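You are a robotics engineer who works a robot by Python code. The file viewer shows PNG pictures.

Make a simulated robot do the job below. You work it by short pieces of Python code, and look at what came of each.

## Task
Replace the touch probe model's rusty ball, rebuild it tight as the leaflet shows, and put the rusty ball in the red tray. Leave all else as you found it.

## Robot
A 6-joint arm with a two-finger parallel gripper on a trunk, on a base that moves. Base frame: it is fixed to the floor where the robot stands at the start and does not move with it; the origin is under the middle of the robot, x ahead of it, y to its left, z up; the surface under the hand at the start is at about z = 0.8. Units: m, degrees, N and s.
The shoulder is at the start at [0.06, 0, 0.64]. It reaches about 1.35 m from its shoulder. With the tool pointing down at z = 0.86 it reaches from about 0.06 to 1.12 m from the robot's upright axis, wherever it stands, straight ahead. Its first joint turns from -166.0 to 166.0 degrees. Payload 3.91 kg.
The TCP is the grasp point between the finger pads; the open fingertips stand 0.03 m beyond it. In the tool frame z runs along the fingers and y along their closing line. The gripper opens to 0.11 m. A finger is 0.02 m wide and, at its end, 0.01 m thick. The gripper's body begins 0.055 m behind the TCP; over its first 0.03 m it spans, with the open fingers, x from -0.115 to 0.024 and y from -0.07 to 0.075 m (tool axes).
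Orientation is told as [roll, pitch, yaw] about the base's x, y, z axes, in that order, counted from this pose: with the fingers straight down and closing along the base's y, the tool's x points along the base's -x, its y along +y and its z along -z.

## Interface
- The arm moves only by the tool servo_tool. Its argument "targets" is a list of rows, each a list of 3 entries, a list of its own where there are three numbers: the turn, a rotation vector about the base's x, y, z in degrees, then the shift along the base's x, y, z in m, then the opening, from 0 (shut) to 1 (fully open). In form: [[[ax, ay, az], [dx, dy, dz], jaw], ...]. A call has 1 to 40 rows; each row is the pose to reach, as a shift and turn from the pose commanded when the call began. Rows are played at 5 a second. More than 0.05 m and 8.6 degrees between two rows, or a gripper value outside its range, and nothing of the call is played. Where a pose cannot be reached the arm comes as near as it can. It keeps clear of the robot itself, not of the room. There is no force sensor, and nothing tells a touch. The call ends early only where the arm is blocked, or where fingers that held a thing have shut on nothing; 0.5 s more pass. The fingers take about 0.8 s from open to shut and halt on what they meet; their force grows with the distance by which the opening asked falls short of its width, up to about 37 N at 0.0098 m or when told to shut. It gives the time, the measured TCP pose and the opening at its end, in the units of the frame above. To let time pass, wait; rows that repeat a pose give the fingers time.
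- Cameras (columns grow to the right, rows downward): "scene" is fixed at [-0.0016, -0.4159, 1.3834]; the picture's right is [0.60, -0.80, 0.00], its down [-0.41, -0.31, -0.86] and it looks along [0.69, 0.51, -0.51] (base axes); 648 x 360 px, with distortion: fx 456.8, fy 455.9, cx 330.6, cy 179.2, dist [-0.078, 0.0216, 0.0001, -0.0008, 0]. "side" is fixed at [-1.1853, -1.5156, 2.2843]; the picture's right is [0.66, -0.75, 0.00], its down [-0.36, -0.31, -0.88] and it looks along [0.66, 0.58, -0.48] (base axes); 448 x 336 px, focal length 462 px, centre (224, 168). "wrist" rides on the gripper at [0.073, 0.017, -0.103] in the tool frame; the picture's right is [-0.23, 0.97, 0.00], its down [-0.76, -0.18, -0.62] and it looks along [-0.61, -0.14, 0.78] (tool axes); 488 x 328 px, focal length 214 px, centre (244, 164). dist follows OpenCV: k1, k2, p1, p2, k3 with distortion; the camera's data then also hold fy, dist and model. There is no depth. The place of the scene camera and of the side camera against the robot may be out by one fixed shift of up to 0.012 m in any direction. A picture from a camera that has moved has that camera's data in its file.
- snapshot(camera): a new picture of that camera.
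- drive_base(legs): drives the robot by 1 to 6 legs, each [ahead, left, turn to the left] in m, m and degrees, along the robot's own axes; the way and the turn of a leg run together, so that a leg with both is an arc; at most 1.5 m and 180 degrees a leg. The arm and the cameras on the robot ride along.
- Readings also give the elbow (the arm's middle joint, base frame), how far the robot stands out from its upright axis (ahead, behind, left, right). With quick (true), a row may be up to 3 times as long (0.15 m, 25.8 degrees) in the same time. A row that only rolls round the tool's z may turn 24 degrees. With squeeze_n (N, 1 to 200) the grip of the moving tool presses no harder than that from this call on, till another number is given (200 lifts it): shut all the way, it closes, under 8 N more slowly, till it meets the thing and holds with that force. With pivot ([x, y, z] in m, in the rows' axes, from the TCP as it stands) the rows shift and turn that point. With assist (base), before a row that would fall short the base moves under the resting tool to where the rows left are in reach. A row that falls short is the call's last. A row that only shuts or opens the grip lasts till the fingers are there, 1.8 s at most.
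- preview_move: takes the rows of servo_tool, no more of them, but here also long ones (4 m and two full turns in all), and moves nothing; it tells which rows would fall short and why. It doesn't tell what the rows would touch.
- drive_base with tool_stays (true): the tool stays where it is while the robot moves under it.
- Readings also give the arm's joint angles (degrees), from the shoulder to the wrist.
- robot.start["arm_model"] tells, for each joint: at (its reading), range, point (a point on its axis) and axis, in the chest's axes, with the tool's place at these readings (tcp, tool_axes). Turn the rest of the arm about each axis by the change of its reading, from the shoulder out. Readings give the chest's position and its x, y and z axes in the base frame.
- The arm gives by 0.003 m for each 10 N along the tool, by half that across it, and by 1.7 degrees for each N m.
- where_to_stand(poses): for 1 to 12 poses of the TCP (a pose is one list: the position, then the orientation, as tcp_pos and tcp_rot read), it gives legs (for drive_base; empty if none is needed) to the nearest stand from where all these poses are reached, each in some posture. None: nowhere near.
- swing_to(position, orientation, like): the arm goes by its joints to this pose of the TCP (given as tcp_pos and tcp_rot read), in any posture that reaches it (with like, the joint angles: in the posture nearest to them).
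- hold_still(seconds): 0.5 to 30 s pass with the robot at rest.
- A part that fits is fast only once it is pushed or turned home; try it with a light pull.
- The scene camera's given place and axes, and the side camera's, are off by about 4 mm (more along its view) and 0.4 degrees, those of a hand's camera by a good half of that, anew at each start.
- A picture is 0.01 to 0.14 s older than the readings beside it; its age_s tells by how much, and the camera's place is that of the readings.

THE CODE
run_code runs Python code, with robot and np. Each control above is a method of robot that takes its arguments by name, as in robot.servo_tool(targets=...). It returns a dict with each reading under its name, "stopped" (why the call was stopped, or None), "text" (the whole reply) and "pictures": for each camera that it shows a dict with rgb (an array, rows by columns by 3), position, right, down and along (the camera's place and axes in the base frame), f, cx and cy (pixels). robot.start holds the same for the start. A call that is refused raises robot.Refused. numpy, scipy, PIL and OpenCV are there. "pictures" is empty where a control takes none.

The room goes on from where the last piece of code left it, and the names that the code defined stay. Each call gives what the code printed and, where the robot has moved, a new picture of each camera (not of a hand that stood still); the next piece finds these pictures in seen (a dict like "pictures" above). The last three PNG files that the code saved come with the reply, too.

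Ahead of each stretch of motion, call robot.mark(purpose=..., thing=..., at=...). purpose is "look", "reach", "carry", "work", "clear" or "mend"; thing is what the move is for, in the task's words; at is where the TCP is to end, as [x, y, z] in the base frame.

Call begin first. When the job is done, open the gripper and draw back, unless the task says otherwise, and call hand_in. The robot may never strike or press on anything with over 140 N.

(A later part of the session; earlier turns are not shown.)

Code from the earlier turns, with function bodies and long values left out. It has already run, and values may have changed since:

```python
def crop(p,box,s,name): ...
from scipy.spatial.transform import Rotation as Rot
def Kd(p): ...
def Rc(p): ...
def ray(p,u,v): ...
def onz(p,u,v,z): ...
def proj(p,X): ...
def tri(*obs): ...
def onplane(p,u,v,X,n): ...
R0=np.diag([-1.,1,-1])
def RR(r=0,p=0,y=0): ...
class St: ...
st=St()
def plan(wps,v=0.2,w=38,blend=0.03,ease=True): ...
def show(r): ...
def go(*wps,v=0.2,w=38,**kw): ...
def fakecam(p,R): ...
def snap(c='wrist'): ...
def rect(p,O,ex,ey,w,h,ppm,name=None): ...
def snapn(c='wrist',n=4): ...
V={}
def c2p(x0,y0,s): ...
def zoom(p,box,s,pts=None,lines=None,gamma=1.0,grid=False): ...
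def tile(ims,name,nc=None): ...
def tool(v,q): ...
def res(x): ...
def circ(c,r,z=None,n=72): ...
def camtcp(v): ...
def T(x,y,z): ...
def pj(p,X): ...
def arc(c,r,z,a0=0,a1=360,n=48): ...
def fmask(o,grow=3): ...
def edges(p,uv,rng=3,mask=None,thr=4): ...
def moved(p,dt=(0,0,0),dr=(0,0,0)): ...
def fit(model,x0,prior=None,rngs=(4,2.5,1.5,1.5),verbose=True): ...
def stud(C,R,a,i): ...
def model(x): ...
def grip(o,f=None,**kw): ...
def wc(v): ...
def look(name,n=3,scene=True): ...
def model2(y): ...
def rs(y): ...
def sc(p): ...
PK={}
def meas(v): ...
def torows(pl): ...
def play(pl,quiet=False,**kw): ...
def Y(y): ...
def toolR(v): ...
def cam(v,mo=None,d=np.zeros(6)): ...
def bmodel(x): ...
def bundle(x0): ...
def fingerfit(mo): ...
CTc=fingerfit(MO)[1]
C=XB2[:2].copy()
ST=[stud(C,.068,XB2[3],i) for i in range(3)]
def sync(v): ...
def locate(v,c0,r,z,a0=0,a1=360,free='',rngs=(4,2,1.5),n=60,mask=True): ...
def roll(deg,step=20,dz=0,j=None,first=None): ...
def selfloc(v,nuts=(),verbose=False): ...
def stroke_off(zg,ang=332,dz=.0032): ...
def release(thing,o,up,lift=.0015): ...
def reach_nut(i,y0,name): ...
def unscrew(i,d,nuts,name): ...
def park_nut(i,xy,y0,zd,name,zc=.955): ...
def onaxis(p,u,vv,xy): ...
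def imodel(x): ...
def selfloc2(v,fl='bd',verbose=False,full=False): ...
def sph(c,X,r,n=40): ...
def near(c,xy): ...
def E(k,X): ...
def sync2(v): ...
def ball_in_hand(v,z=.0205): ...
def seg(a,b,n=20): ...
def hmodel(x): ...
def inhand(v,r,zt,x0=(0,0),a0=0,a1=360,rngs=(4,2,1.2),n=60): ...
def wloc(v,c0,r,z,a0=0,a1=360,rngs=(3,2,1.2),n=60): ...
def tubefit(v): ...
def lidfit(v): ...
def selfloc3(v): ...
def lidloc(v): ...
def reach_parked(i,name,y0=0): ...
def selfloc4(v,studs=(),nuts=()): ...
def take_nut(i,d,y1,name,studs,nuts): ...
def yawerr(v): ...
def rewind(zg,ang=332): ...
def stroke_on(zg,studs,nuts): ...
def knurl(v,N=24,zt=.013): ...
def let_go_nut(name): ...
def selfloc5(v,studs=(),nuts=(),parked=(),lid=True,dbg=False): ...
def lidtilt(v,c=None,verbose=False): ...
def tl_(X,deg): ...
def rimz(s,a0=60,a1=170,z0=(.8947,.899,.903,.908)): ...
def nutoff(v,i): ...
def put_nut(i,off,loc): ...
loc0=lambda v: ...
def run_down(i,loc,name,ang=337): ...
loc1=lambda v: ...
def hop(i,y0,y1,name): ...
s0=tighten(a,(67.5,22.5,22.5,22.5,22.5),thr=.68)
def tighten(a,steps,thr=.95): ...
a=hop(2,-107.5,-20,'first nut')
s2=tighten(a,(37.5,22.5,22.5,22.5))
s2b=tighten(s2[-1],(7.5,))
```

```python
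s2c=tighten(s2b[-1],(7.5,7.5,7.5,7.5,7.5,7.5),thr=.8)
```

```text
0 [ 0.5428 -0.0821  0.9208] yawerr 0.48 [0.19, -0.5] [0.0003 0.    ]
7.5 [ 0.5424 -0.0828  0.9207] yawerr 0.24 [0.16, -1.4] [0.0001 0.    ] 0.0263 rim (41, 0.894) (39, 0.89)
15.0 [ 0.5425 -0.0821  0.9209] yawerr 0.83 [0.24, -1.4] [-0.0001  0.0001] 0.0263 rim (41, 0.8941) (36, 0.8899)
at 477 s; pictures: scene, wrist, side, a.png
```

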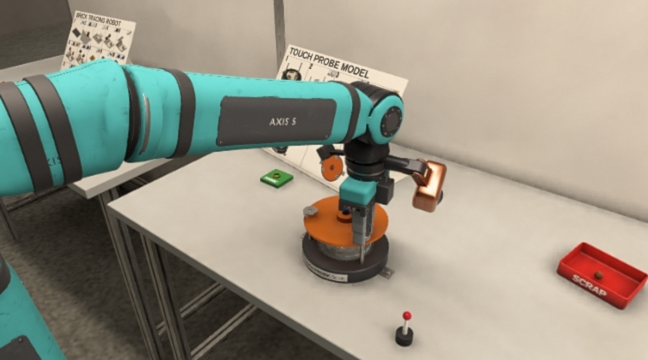

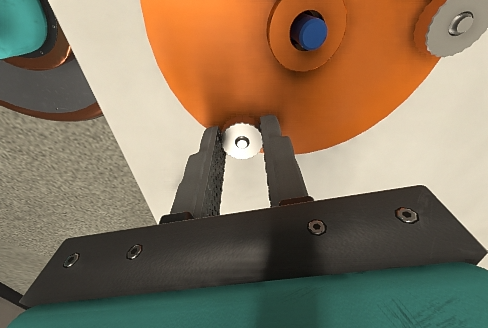

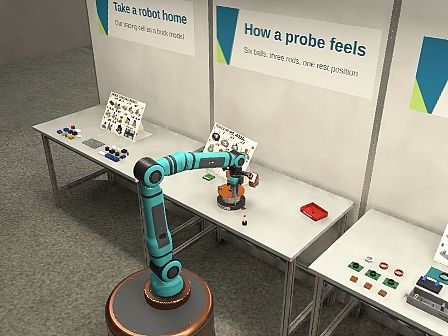

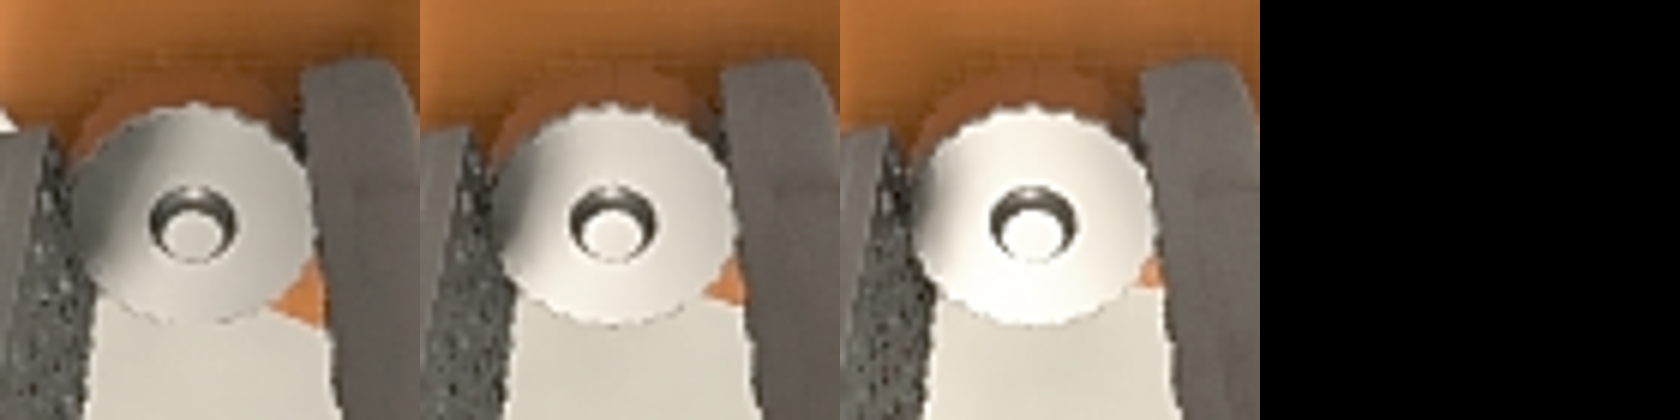

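```python
s2d=tighten(s2c[-1],(7.5,7.5,7.5),thr=.95)
```

```text
0 [ 0.5425 -0.0821  0.9209] yawerr 0.83 [0.24, -1.4] [-0.0001  0.0001]
7.5 [ 0.5422 -0.0814  0.9204] yawerr 0.77 [0.22, -2.1] [-0.0002  0.0001] 0.0263 rim (41, 0.894) (34, 0.89)
15.0 [ 0.5424 -0.0822  0.9212] yawerr 0.8 [0.25, -3.3] [-0.0002  0.0001] 0.0264 rim (41, 0.8941) (35, 0.8898)
22.5 [ 0.5421 -0.0816  0.9214] yawerr 0.88 [0.21, -4.2] [0.     0.0003] 0.0264 rim (41, 0.8941) (35, 0.8898)
at 479 s; pictures: scene, wrist, side, a.png
```

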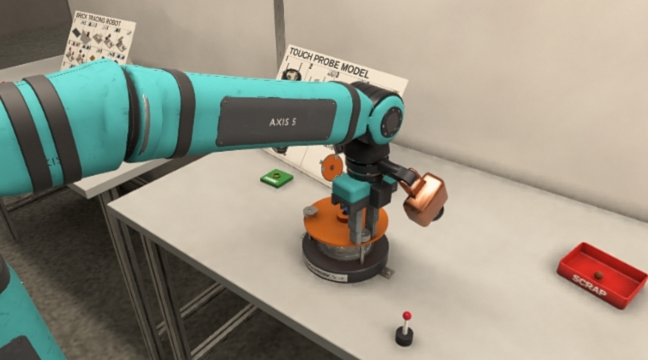

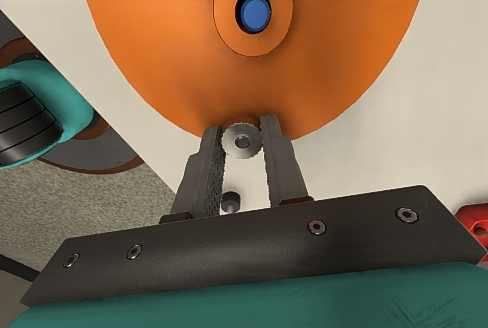

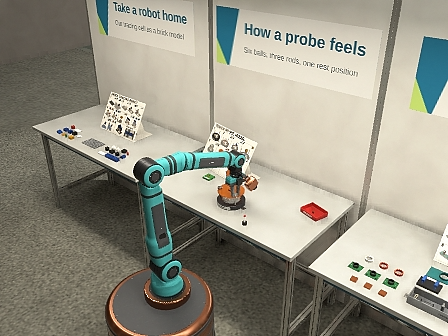

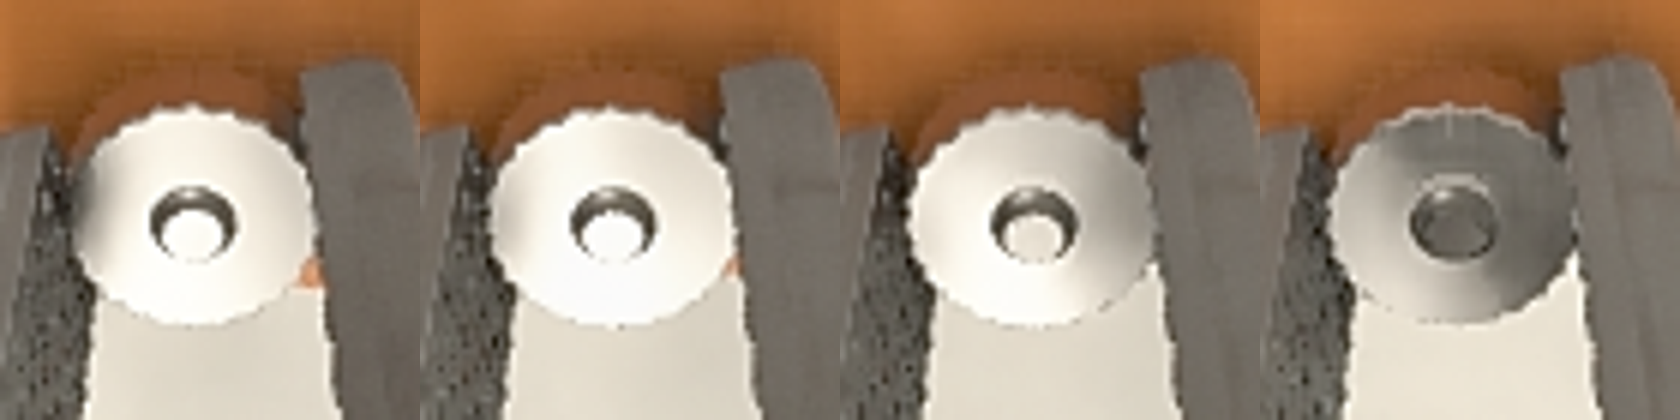

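```python
let_go_nut('first nut')
q=PK['sty'].copy(); st.e=np.array([-.0018,.0008,.0016]); p0=st.p.copy()
robot.mark(purpose='reach',thing='stylus',at=list(q))
go((np.r_[p0[:2],.952],Y(-90),None,.09),(T(q[0]+.006,q[1]+.01,.94),Y(-12),.046),(T(*q[:2],.90),Y(0),None,.12),(T(*q[:2],.855),None,None,.09),(T(*q[:2],.8332),None,None,.04),w=42)
v=look('sty2_b'); ZS=.9357-.9263
print(meas(v))
for k in('sty_g','sty_p2','sty_d2','sty2_b'): print(k,inhand(V[k],.0139,ZS))
tile([zoom(V[k]['w'],(180,80,310,210),6) for k in('sty_d2','sty2_b')],'a.png')
```

```text
t 484.5 pos [0.4602, -0.2201, 0.8342] err mm [-1.4  1.   2.6] rot [0.0, 0.2, -0.4] rerr [ 0.   0.2 -0.4] open 0.0443 q [29.0, -10.2, 0.0, 125.4, 0.0, 64.9, -28.6]
[ 0.4597 -0.2206  0.834 ]
sty_g [0.0021 0.0004]
sty_p2 [0.0021 0.0003]
sty_d2 [0.002  0.0003]
sty2_b [0.002  0.0004]
at 484 s; pictures: scene, wrist, side, a.png
```

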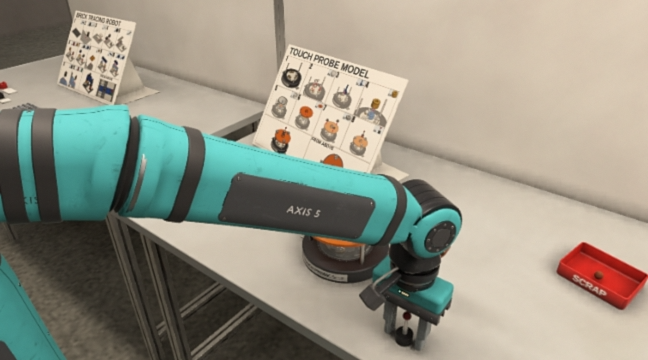

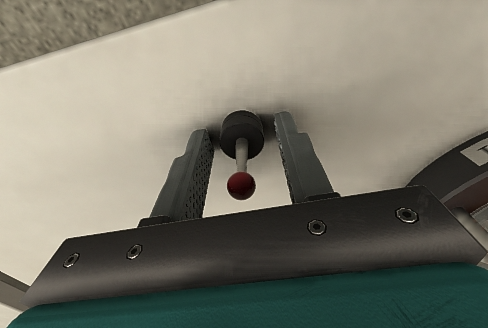

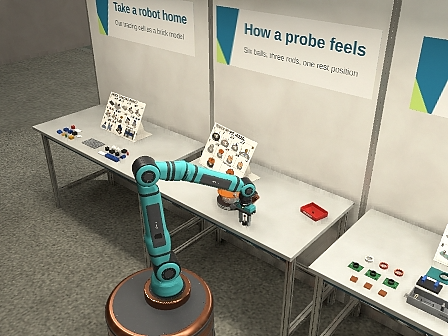

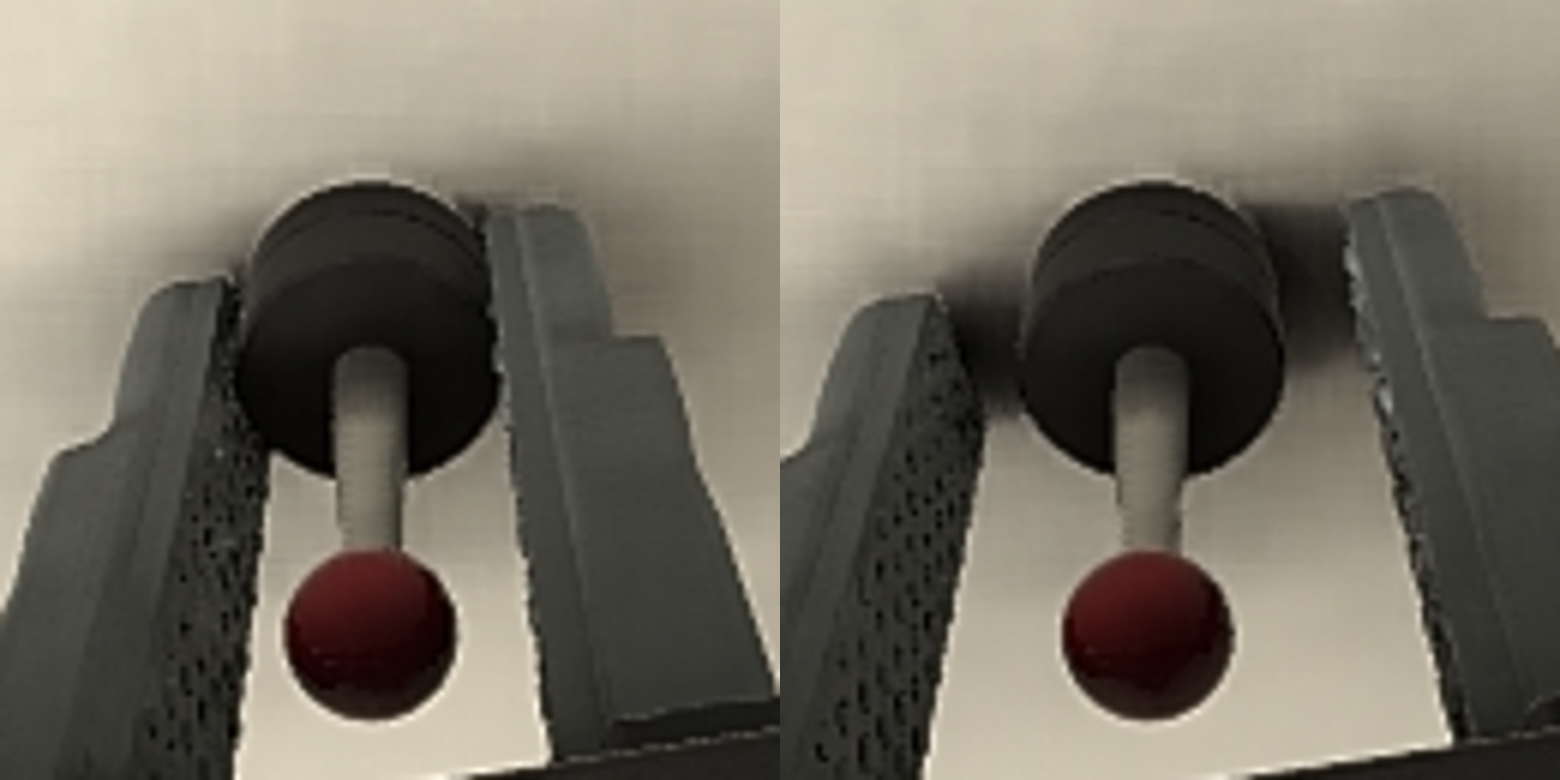

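```python
def styfit(v):
    def m(x):
        M=Rot.from_rotvec([x[3],x[4],0]).as_matrix(); f=lambda X:(v['c'],pj(CTc,X@M.T+x[:3]),v['m'])
        return [f(arc((0,0),.0139,0,n=80)),f(arc((0,0),.0139,.0168,-60,60,40)),(v['c'],pj(CTc,sph(CTc,M@[0,0,-x[5]]+x[:3],x[6],60)),v['m'])]
    x,sd=fit(m,[.001,0,ZS,0,0,.0395,.007],lambda x:np.r_[(x[2]-ZS)/.002,x[3:5]/.02,(x[5]-.0395)/.001,(x[6]-.007)/.0003],rngs=(3,2,1.2),verbose=False)
    return x,x[:3]+Rot.from_rotvec([x[3],x[4],0]).apply([0,0,.0168])
for k in('a2','a3','sty_g'):
    v=V[k]; ps=selfloc(v,(1,2)); x,bt=styfit(v); print(k,ps,x,ps+toolR(v).as_matrix()@R0@bt)
grip(0,200); p=st.p.copy()
v=look('sty2_g'); print(meas(v),*styfit(v))
assert .025<v['o']<.03
robot.mark(purpose='carry',thing='stylus',at=[*C,.9357])
st.e=np.array([-.0017,.0013,.002])
go((p+[0,0,.02],None,None,.07),(np.r_[p[:2],.92],None,None,.15),(T(.475,-.195,.962),None,None),(T(C[0]+.001,C[1],.964),None,None,.16),(T(C[0]+.001,C[1],.9485),None,None,.03))
v=look('sty2_h'); ps=selfloc5(v,(),(1,2),()); x,bt=styfit(v); print(meas(v),ps,ps-st.p,x,ps+toolR(v).as_matrix()@R0@bt)
tile([zoom(v['w'],(100,0,400,220),3.5),zoom(v['s'],(320,165,380,235),11,gamma=.7)],'b.png')
```

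```text
a2 [ 0.574  -0.0247  0.9336] [0.0043 0.0009 0.0058 0.0114 0.0015 0.0399 0.007 ] [ 0.5697 -0.0241  0.911 ]
a3 [ 0.5775 -0.0218  0.9358] [ 0.002  -0.0007  0.0097  0.0005  0.0057  0.0388  0.0068] [ 0.5755 -0.0225  0.9092]
sty_g [ 0.5762 -0.022   0.936 ] [ 0.0021  0.0003  0.0095  0.0138 -0.0125  0.039   0.0068] [ 0.5744 -0.0218  0.9097]
t 485.0 pos [0.4605, -0.2197, 0.834] err mm [-1.1  1.4  2.4] rot [0.2, 0.2, -0.2] rerr [ 0.2  0.2 -0.2] open 0.0268 q [28.9, -10.2, 0.0, 125.4, 0.0, 64.9, -28.7]
[ 0.4599 -0.2194  0.8341] [ 0.0012  0.0001  0.0105  0.0007 -0.0029  0.039   0.0068] [0.0011 0.0001 0.0273]
t 488.8 pos [0.5768, -0.0258, 0.9488] err mm [-1.4 -2.   2.3] rot [0.0, 0.0, -0.2] rerr [ 0.   0.  -0.2] open 0.0268 q [2.8, -7.3, 0.0, 110.2, 0.1, 76.9, -2.6]
[ 0.5763 -0.0249  0.9492] [ 0.5765 -0.0246  0.9497] [-0.0017 -0.0008  0.0032] [ 0.0014  0.0002  0.0101 -0.0003  0.0024  0.0387  0.0068] [ 0.575  -0.0244  0.9228]
at 489 s; pictures: scene, wrist, side
```

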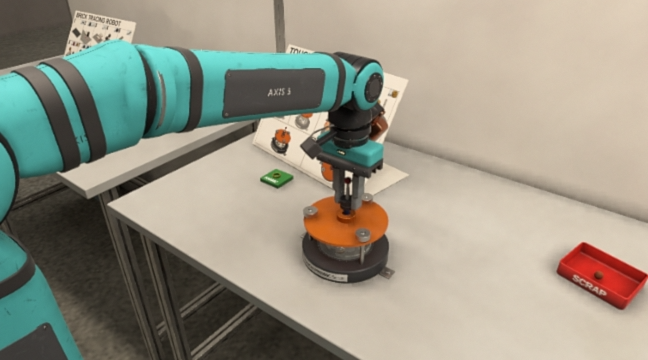

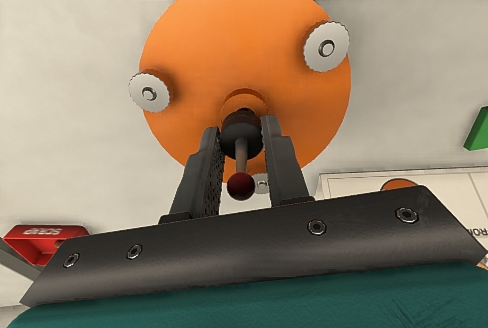

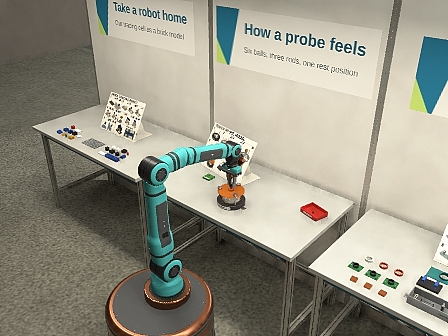

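```python
for w_ in (s2[-1],s0[-1]):
    selfloc5(w_,(),(1,),()); print('stem',wloc(w_,C,.005,.9171,rngs=(1.5,1)))
def styloc(v):
    ps=selfloc5(v,(),(1,2),()); x,bt=styfit(v); q=ps+toolR(v).as_matrix()@R0@bt; print('hand',ps,'err',ps-st.p,'inhand',x[:5],'bottom',q); return q
go((st.p+[.0002,.001,-.0028],None,None),v=.012)
v=look('sty2_h2'); q=styloc(v)
```

```text
stem [ 0.5754 -0.0218]
stem [ 0.5752 -0.0225]
t 489.8 pos [0.5775, -0.0229, 0.9469] err mm [-0.9 -0.1  3.2] rot [0.0, 0.1, -0.2] rerr [ 0.   0.1 -0.2] open 0.0268 q [2.6, -7.2, 0.0, 110.4, 0.0, 76.7, -2.4]
hand [ 0.5767 -0.0222  0.9471] err [-0.0017  0.0006  0.0034] inhand [ 0.0014  0.0002  0.0101 -0.0003  0.0026] bottom [ 0.5752 -0.022   0.9202]
at 490 s; pictures: scene, wrist, side
```

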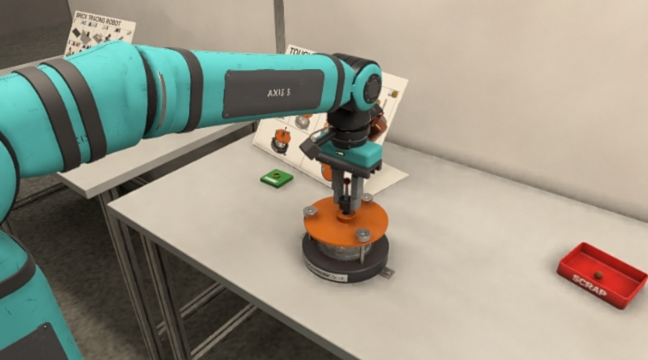

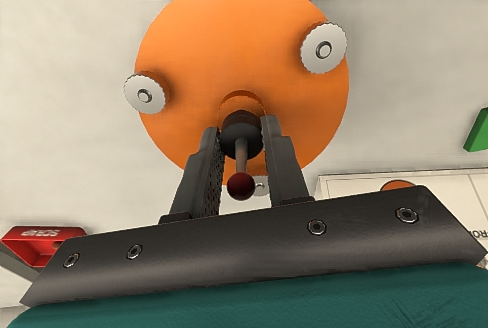

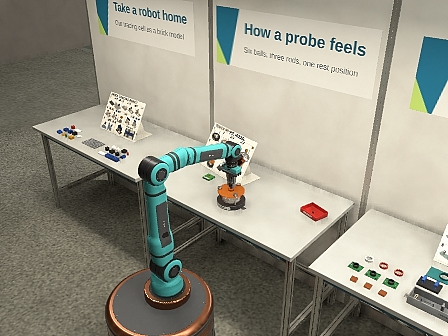

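```python
robot.mark(purpose='work',thing='stylus',at=[.5767,-.0225,.9362])
go((st.p+[0,-.0004,-.0095],None,None),v=.012)
v=look('sty2_i'); q=styloc(v)
tile([zoom(V['sty_g']['s'],(320,170,380,235),10,gamma=.7),zoom(v['s'],(320,170,380,235),10,gamma=.7),zoom(v['w'],(180,80,310,210),5,gamma=.7)],'a.png')
```

```text
t 491.1 pos [0.5752, -0.0229, 0.9376] err mm [-3.2  0.3  3.4] rot [0.0, 0.0, -0.2] rerr [ 0.   0.  -0.2] open 0.0268 q [2.5, -7.1, 0.0, 111.4, 0.0, 75.6, -2.4]
hand [ 0.5763 -0.0221  0.9377] err [-0.0021  0.0011  0.0035] inhand [ 0.0013  0.0001  0.0103  0.0009 -0.0025] bottom [ 0.575  -0.022   0.9106]
at 491 s; pictures: scene, wrist, side, a.png
```

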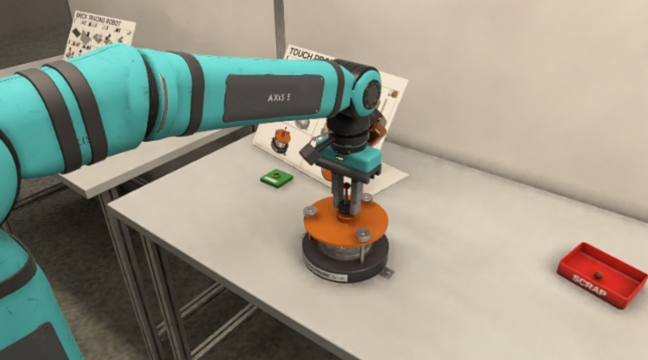

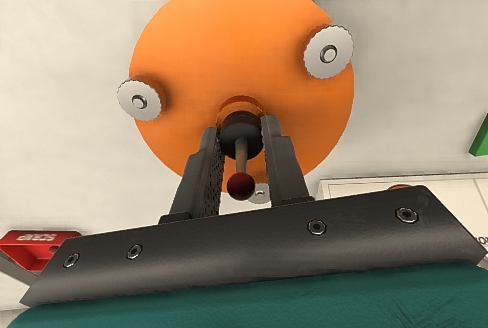

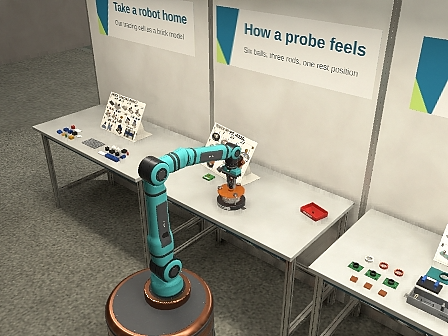

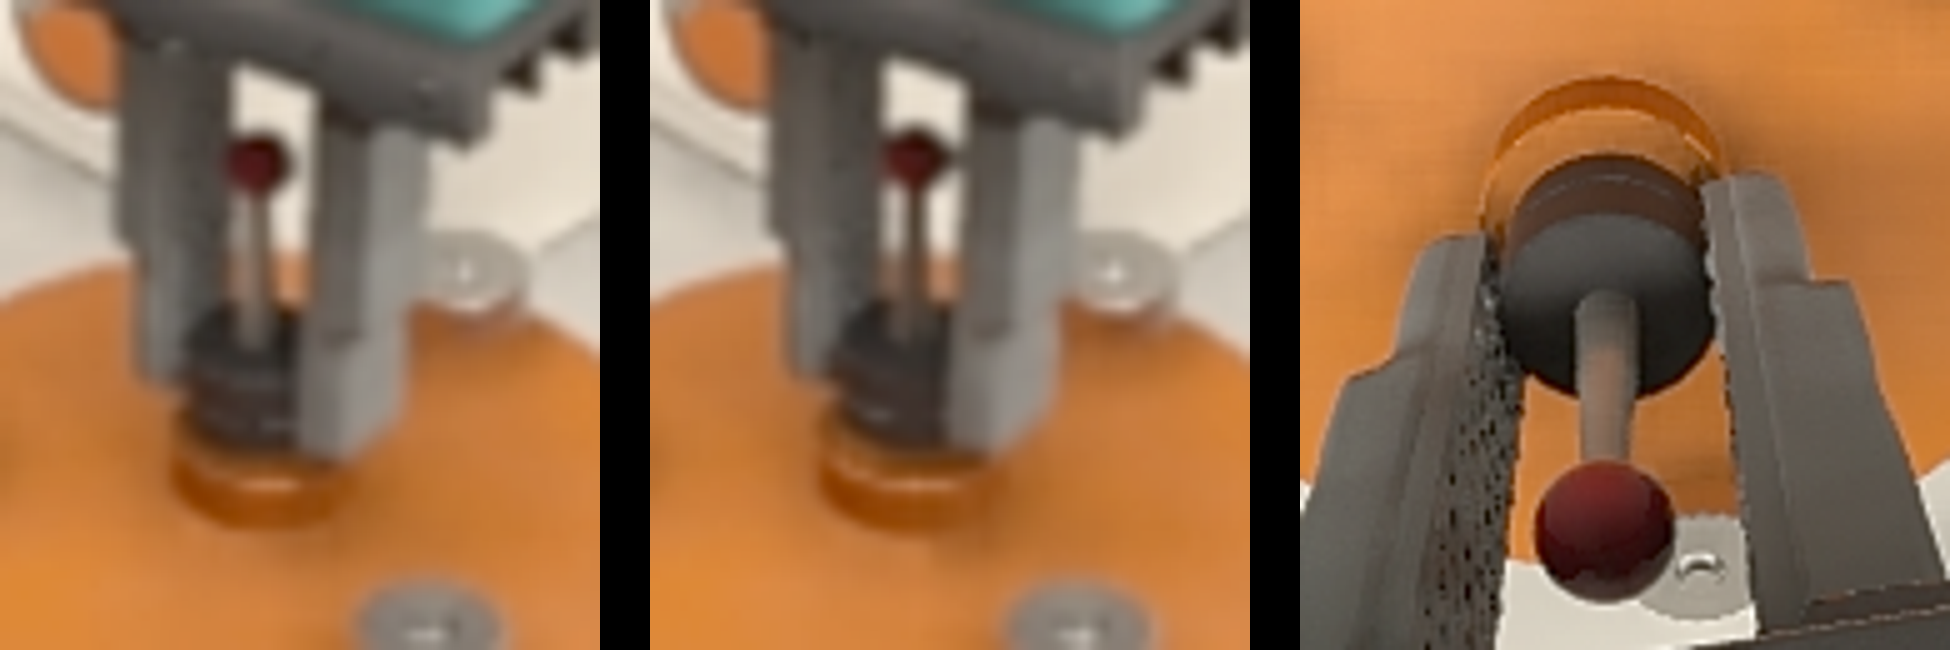

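```python
go((st.p+[0.0001,-.0002,-.0045],None,None),v=.01)
v=look('sty2_p'); q=styloc(v)
tile([zoom(V['sty_g']['s'],(320,170,380,235),10,gamma=.7),zoom(v['s'],(320,170,380,235),10,gamma=.7),zoom(v['w'],(180,80,310,210),5,gamma=.7)],'a.png')
tile([zoom(V[k]['s'],(310,235,385,270),12,gamma=.6) for k in('sty_g','sty2_h','sty2_i','sty2_p')],'b.png',2)
```

```text
t 492.1 pos [0.5763, -0.0227, 0.9358] err mm [-2.2  0.7  6.1] rot [0.0, -0.1, -0.2] rerr [-0.  -0.1 -0.2] open 0.0268 q [2.5, -7.1, 0.0, 111.5, 0.0, 75.3, -2.4]
hand [ 0.5764 -0.0224  0.9364] err [-0.0021  0.001   0.0067] inhand [ 0.0013  0.0001  0.0103  0.0008 -0.0024] bottom [ 0.5752 -0.0223  0.9093]
at 492 s; pictures: scene, wrist, side, a.png, b.png
```

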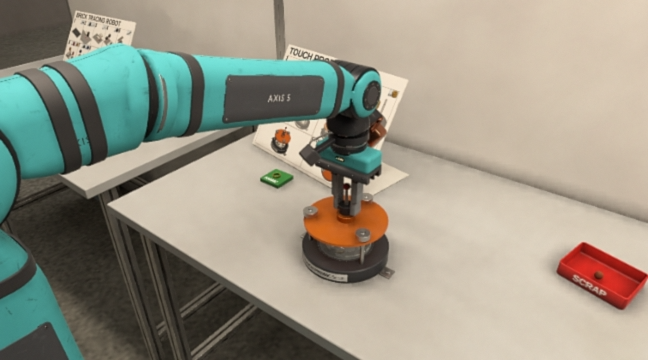

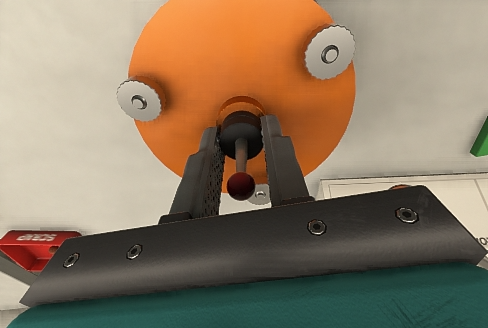

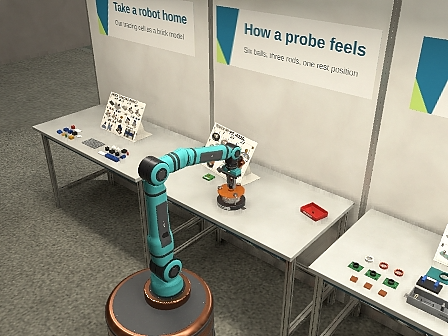

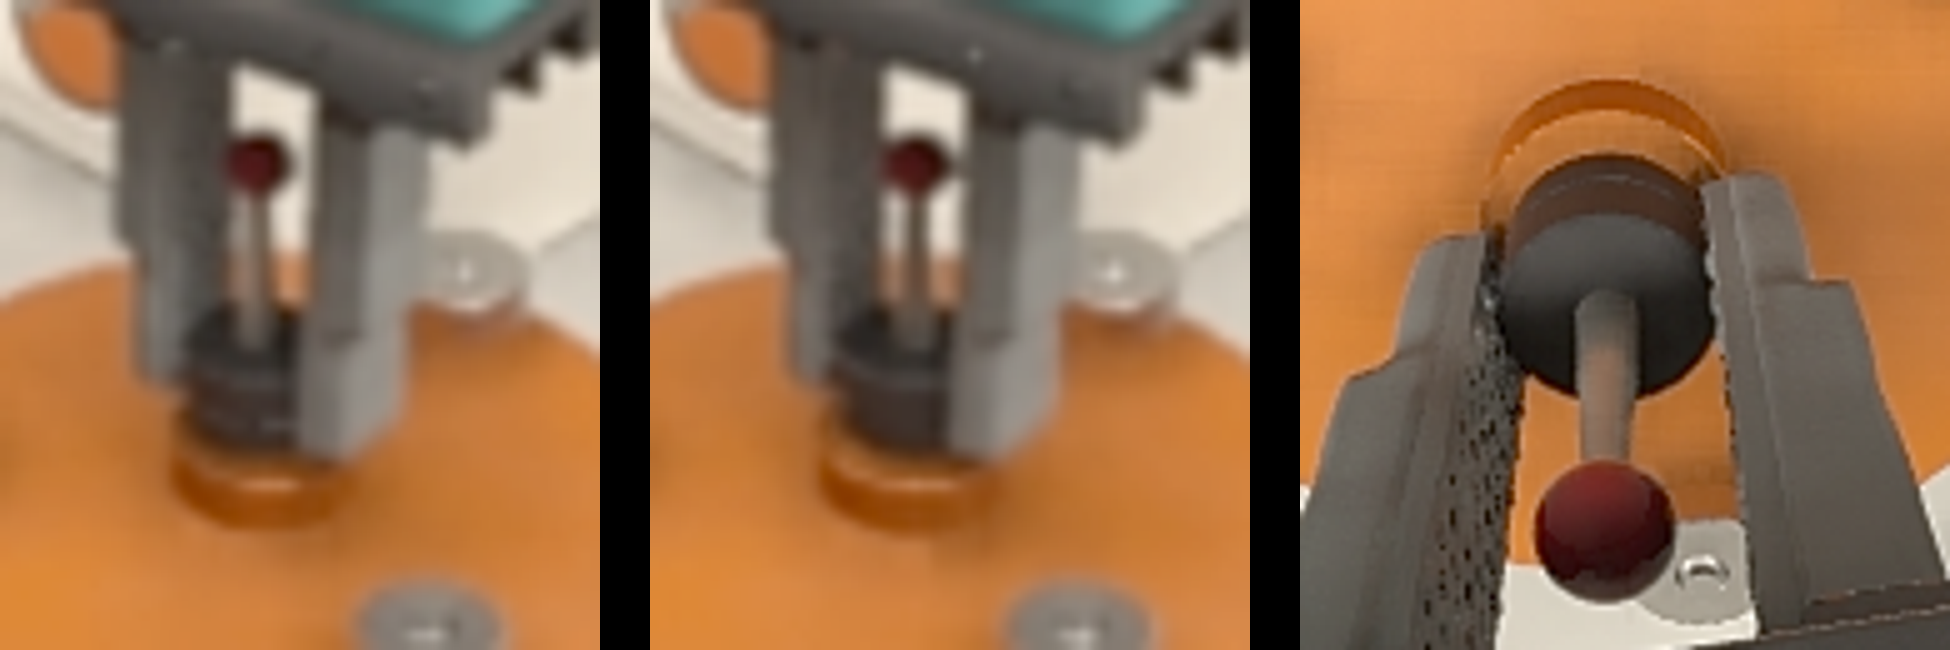

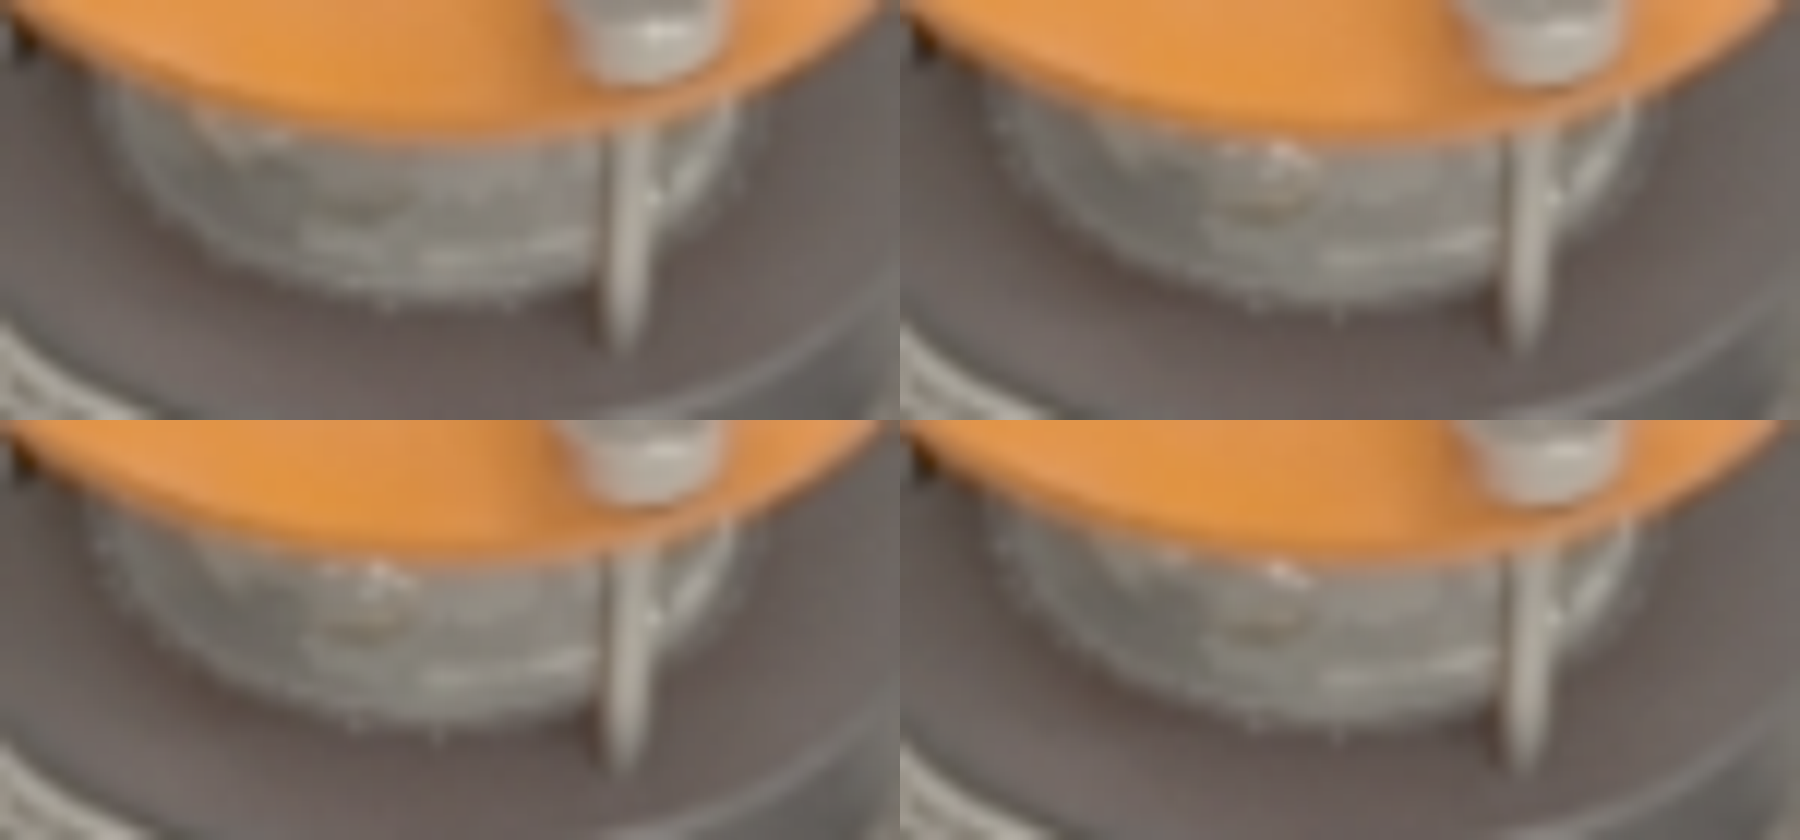

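```python
robot.mark(purpose='work',thing='stylus',at=[.5764,-.0224,.9395])
go((np.r_[st.p[:2],.9372],None,None),v=.012)
v=look('sty2_u1'); q=styloc(v)
go((np.r_[st.p[:2],.9387],None,None),v=.01)
v=look('sty2_u2'); q=styloc(v)
tile([zoom(V[k]['s'],(310,235,385,270),12,gamma=.6) for k in('sty2_i','sty2_p','sty2_u1','sty2_u2')],'b.png',2)
```

```text
t 493.4 pos [0.5765, -0.023, 0.9385] err mm [-2.   0.4  1.3] rot [0.1, 0.0, -0.2] rerr [ 0.1 -0.  -0.2] open 0.0268 q [2.6, -7.1, 0.0, 111.2, 0.1, 75.8, -2.5]
hand [ 0.5767 -0.0226  0.9383] err [-0.0017  0.0008  0.0011] inhand [ 0.0013  0.0001  0.0102  0.0008 -0.0025] bottom [ 0.5754 -0.0225  0.9112]
t 494.3 pos [0.5756, -0.0219, 0.9417] err mm [-2.9  1.5  3. ] rot [-0.1, -0.1, -0.1] rerr [-0.1 -0.1 -0.1] open 0.0268 q [2.5, -7.3, 0.0, 111.1, 0.0, 76.0, -2.4]
hand [ 0.5756 -0.022   0.9415] err [-0.0028  0.0014  0.0028] inhand [ 0.0013  0.0001  0.0103  0.0005 -0.0016] bottom [ 0.5744 -0.0219  0.9144]
at 494 s; pictures: scene, wrist, side, b.png
```

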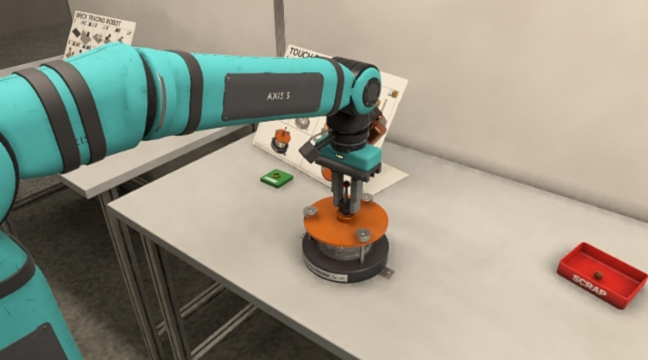

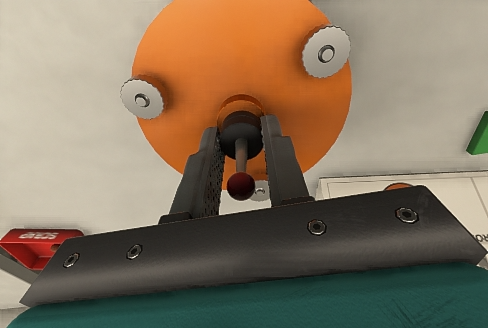

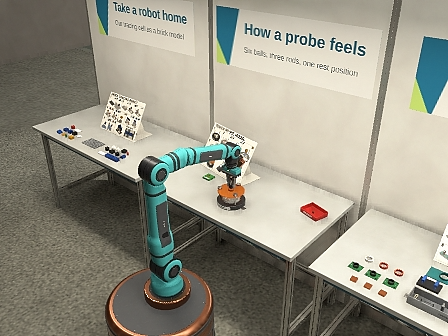

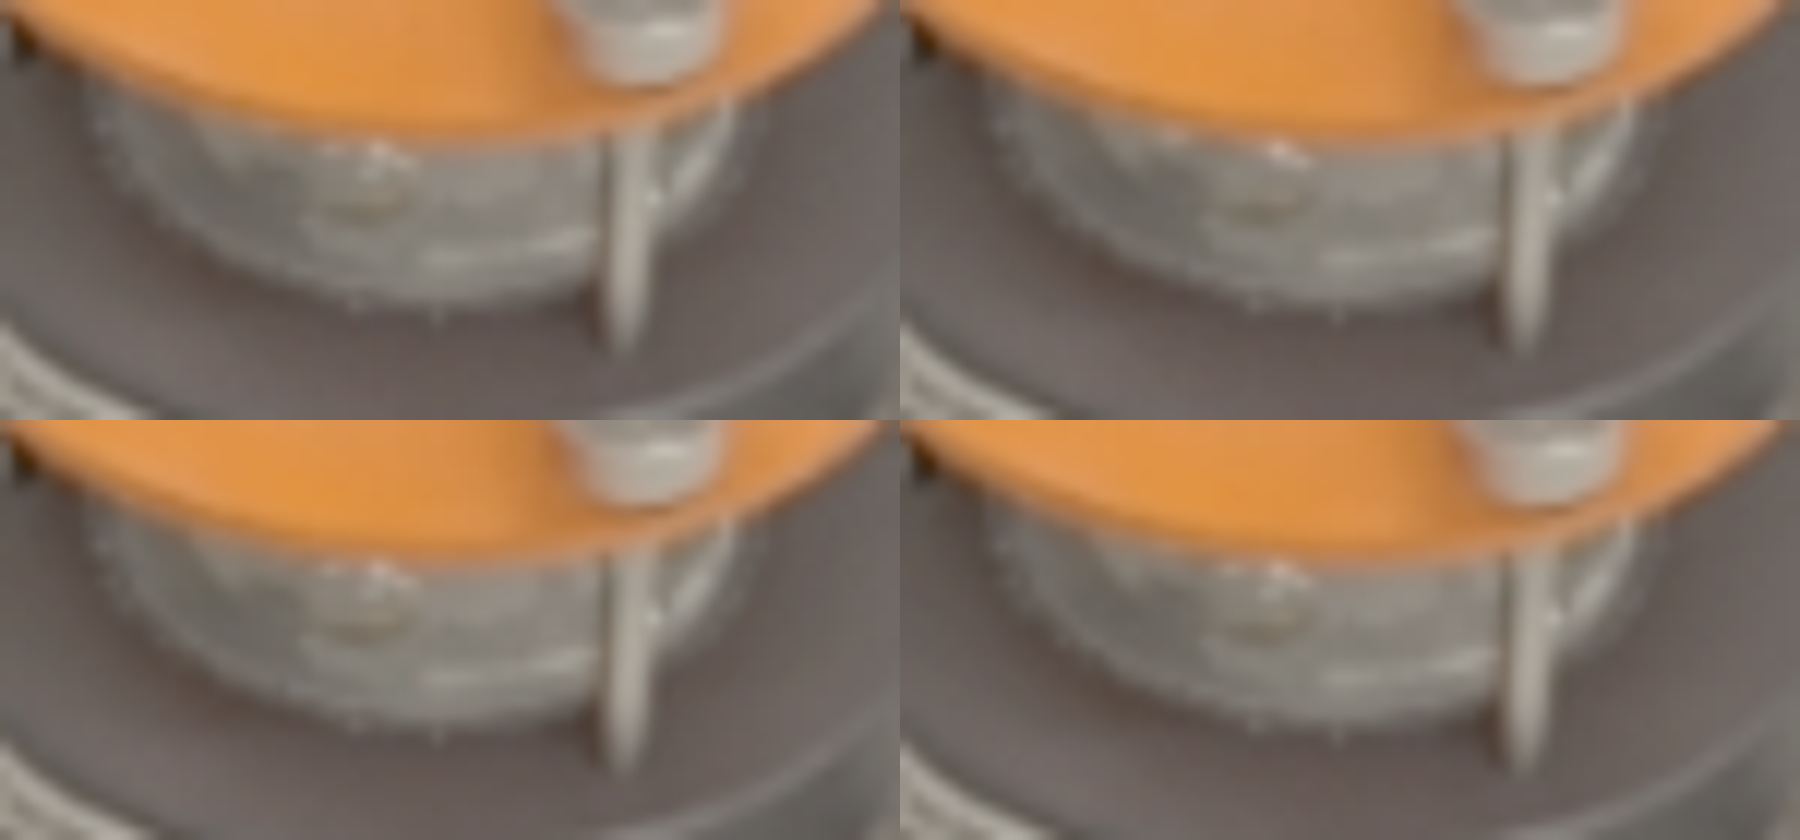

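```python
print(st.p, st.j, st.e)
v=look('z0')
print(styloc(v))
from PIL import Image
Image.fromarray(v['w']['rgb']).resize((976,656),Image.LANCZOS).save('w.png')
Image.fromarray(v['s']['rgb']).resize((1296,720),Image.LANCZOS).save('s.png')
print(list(V.keys()))
```

```text
[ 0.5785 -0.0234  0.9387] 0.0 [-0.0017  0.0013  0.002 ]
hand [ 0.5756 -0.022   0.9415] err [-0.0029  0.0014  0.0028] inhand [ 0.0013  0.0001  0.0104  0.0004 -0.0013] bottom [ 0.5744 -0.0219  0.9144]
[ 0.5744 -0.0219  0.9144]
['start', 'a1', 'a2', 'a3', 'sty_g', 'sty_p', 'sty_p2', 'sty_d0', 'sty_d', 'sty_d2', 'sty_left', 'n2_a', 'n2_b', 'n2_g', 'n2_h', 'n2_i', 'tmp_a', 'tmp_b', 'n2_last_a', 'n2_last_b', 'n2_down', 'n0_b', 'n0_g', 'n0_last_a', 'n0_last_b', 'n0_down', 'n1_b', 'n1_g', 'n1_last_a', 'n1_last_b', 'n1_down', 'lid_b', 'lid_g', 'lid_up', 'lid_down', 'tube_a', 'tube_b', 'tube_g', 'tube_up', 'tube_down', 'w_b', 'w_g', 'w_up', 'w_down', 'w_left', 'sp_b', 'sp_g', 'sp_up', 'sp_down', 'rb_a', 'rb_b', 'rb_g', 'rb_up', 'rb_tray', 'sb_a', 'sb_b', 'sb_g', 'sb_up', 'sb_h', 'sb_d', 'sb_rel', 'sb_out', 'sp2_b', 'sp2_g', 'sp2_h', 'sp2_d', 'sp2_r', 'w2_b', 'w2_g', 'w2_h', 'w2_i', 'w2_d', 'w2_r', 'tube2_b', 'tube2_g', 'tube2_h', 'tube2_h2', 'tube2_d', 'tube2_out', 'lid2_b', 'lid2_g', 'lid2_h', 'lid2_i', 'lid2_d', 'lid2_r', 'n2_pb', 'n2_pg', 'n2_h2', 'n2_i2', 'n2_s2', 'n2_done', 'n0_pb', 'n0_pg', 'n0_h2', 'n0_down2', 'n2_m', 'n0_i2', 'n0_s2', 'n1_pb', 'n1_pg', 'n1_h2', 'n1_i2', 'n1_s2', 'tmp_h', 'sty2_b', 'sty2_g', 'sty2_h', 'sty2_h2', 'sty2_i', 'sty2_p', 'sty2_u1', 'sty2_u2', 'z0']
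at 494 s; pictures: w.png, s.png
```

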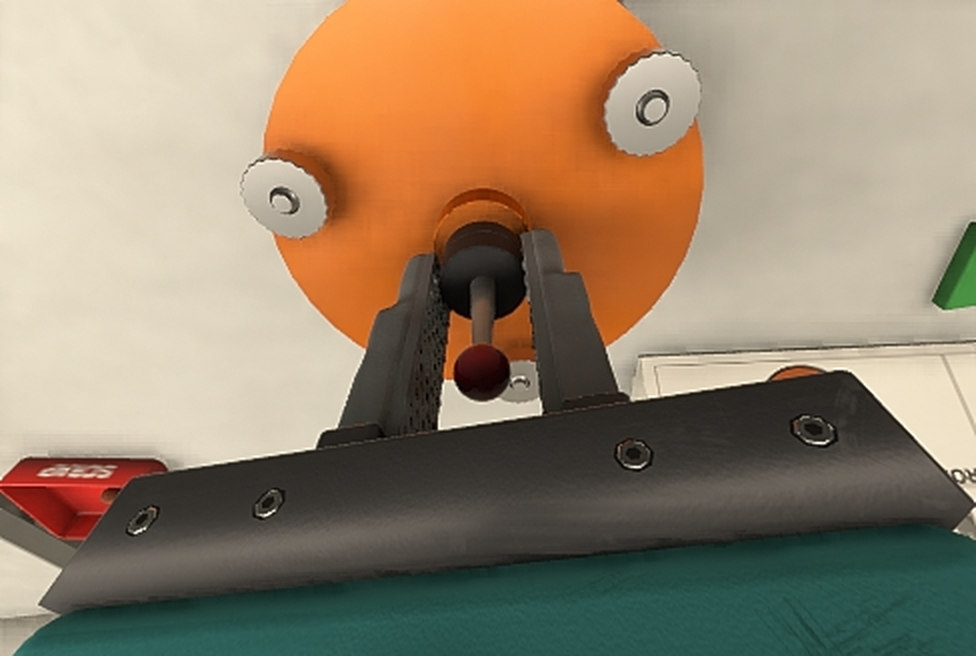

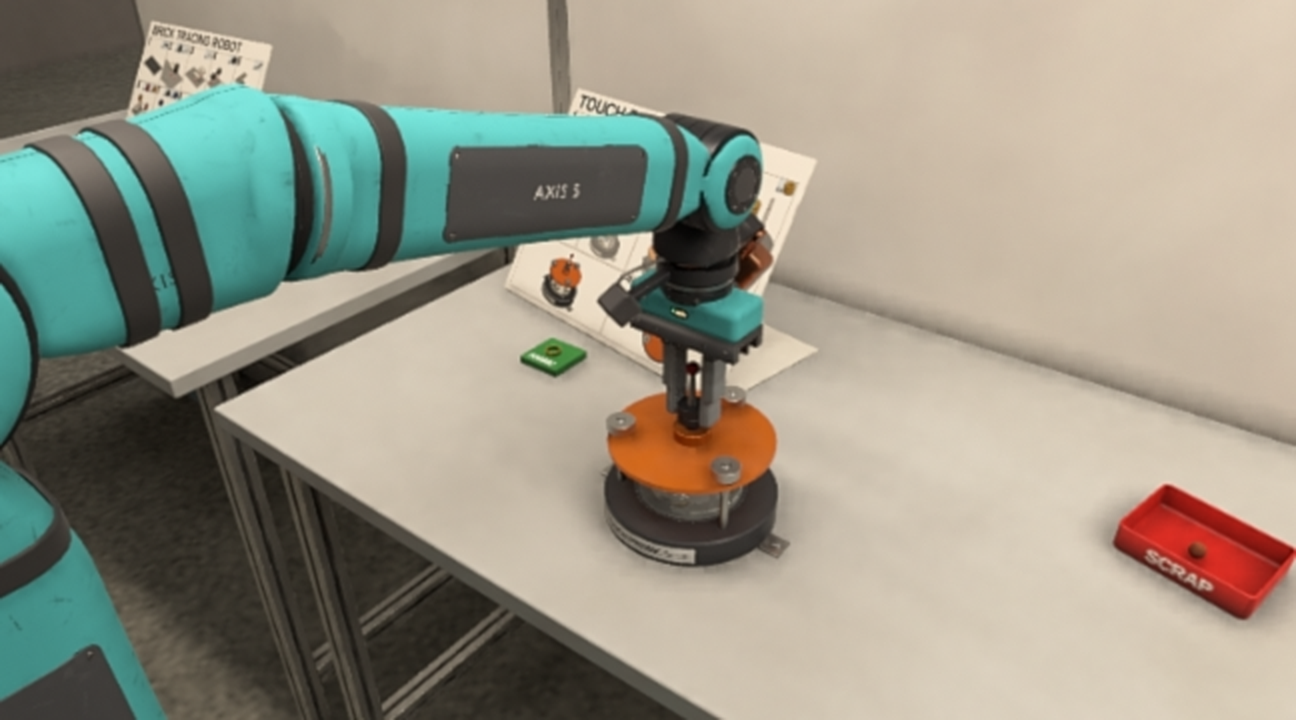

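```python
for k in ['sty_g','sty_p','sty_p2','sty2_h2','sty2_i','sty2_p','sty2_u1','sty2_u2','z0']:
    v=V[k]
    print(k,[kk for kk in v.keys()] if k=='z0' else '', v['p'], v.get('cmd'), v['o'])
ims=[zoom(V[k]['s'],(300,170,395,285),5) for k in ['start','sty_g','sty_p','sty2_p','sty2_u1','z0']]
tile(ims,'a.png',3)
```

```text
sty_g  [ 0.5753 -0.0221  0.9357] None 0.0273
sty_p  [ 0.5751 -0.0224  0.9524] None 0.0272
sty_p2  [ 0.575  -0.0225  0.9764] None 0.0272
sty2_h2  [ 0.5775 -0.0229  0.9469] None 0.0268
sty2_i  [ 0.5752 -0.0229  0.9376] None 0.0268
sty2_p  [ 0.5763 -0.0227  0.9358] None 0.0268
sty2_u1  [ 0.5765 -0.023   0.9385] None 0.0268
sty2_u2  [ 0.5756 -0.0219  0.9417] None 0.0268
z0 ['w', 's', 'p', 'R', 'cp', 'cR', 'o', 'q', 'base', 'c', 'm', 'Rm', 'pm', 'cc', 'ps'] [ 0.5756 -0.0219  0.9417] None 0.0268
at 494 s; pictures: a.png
```

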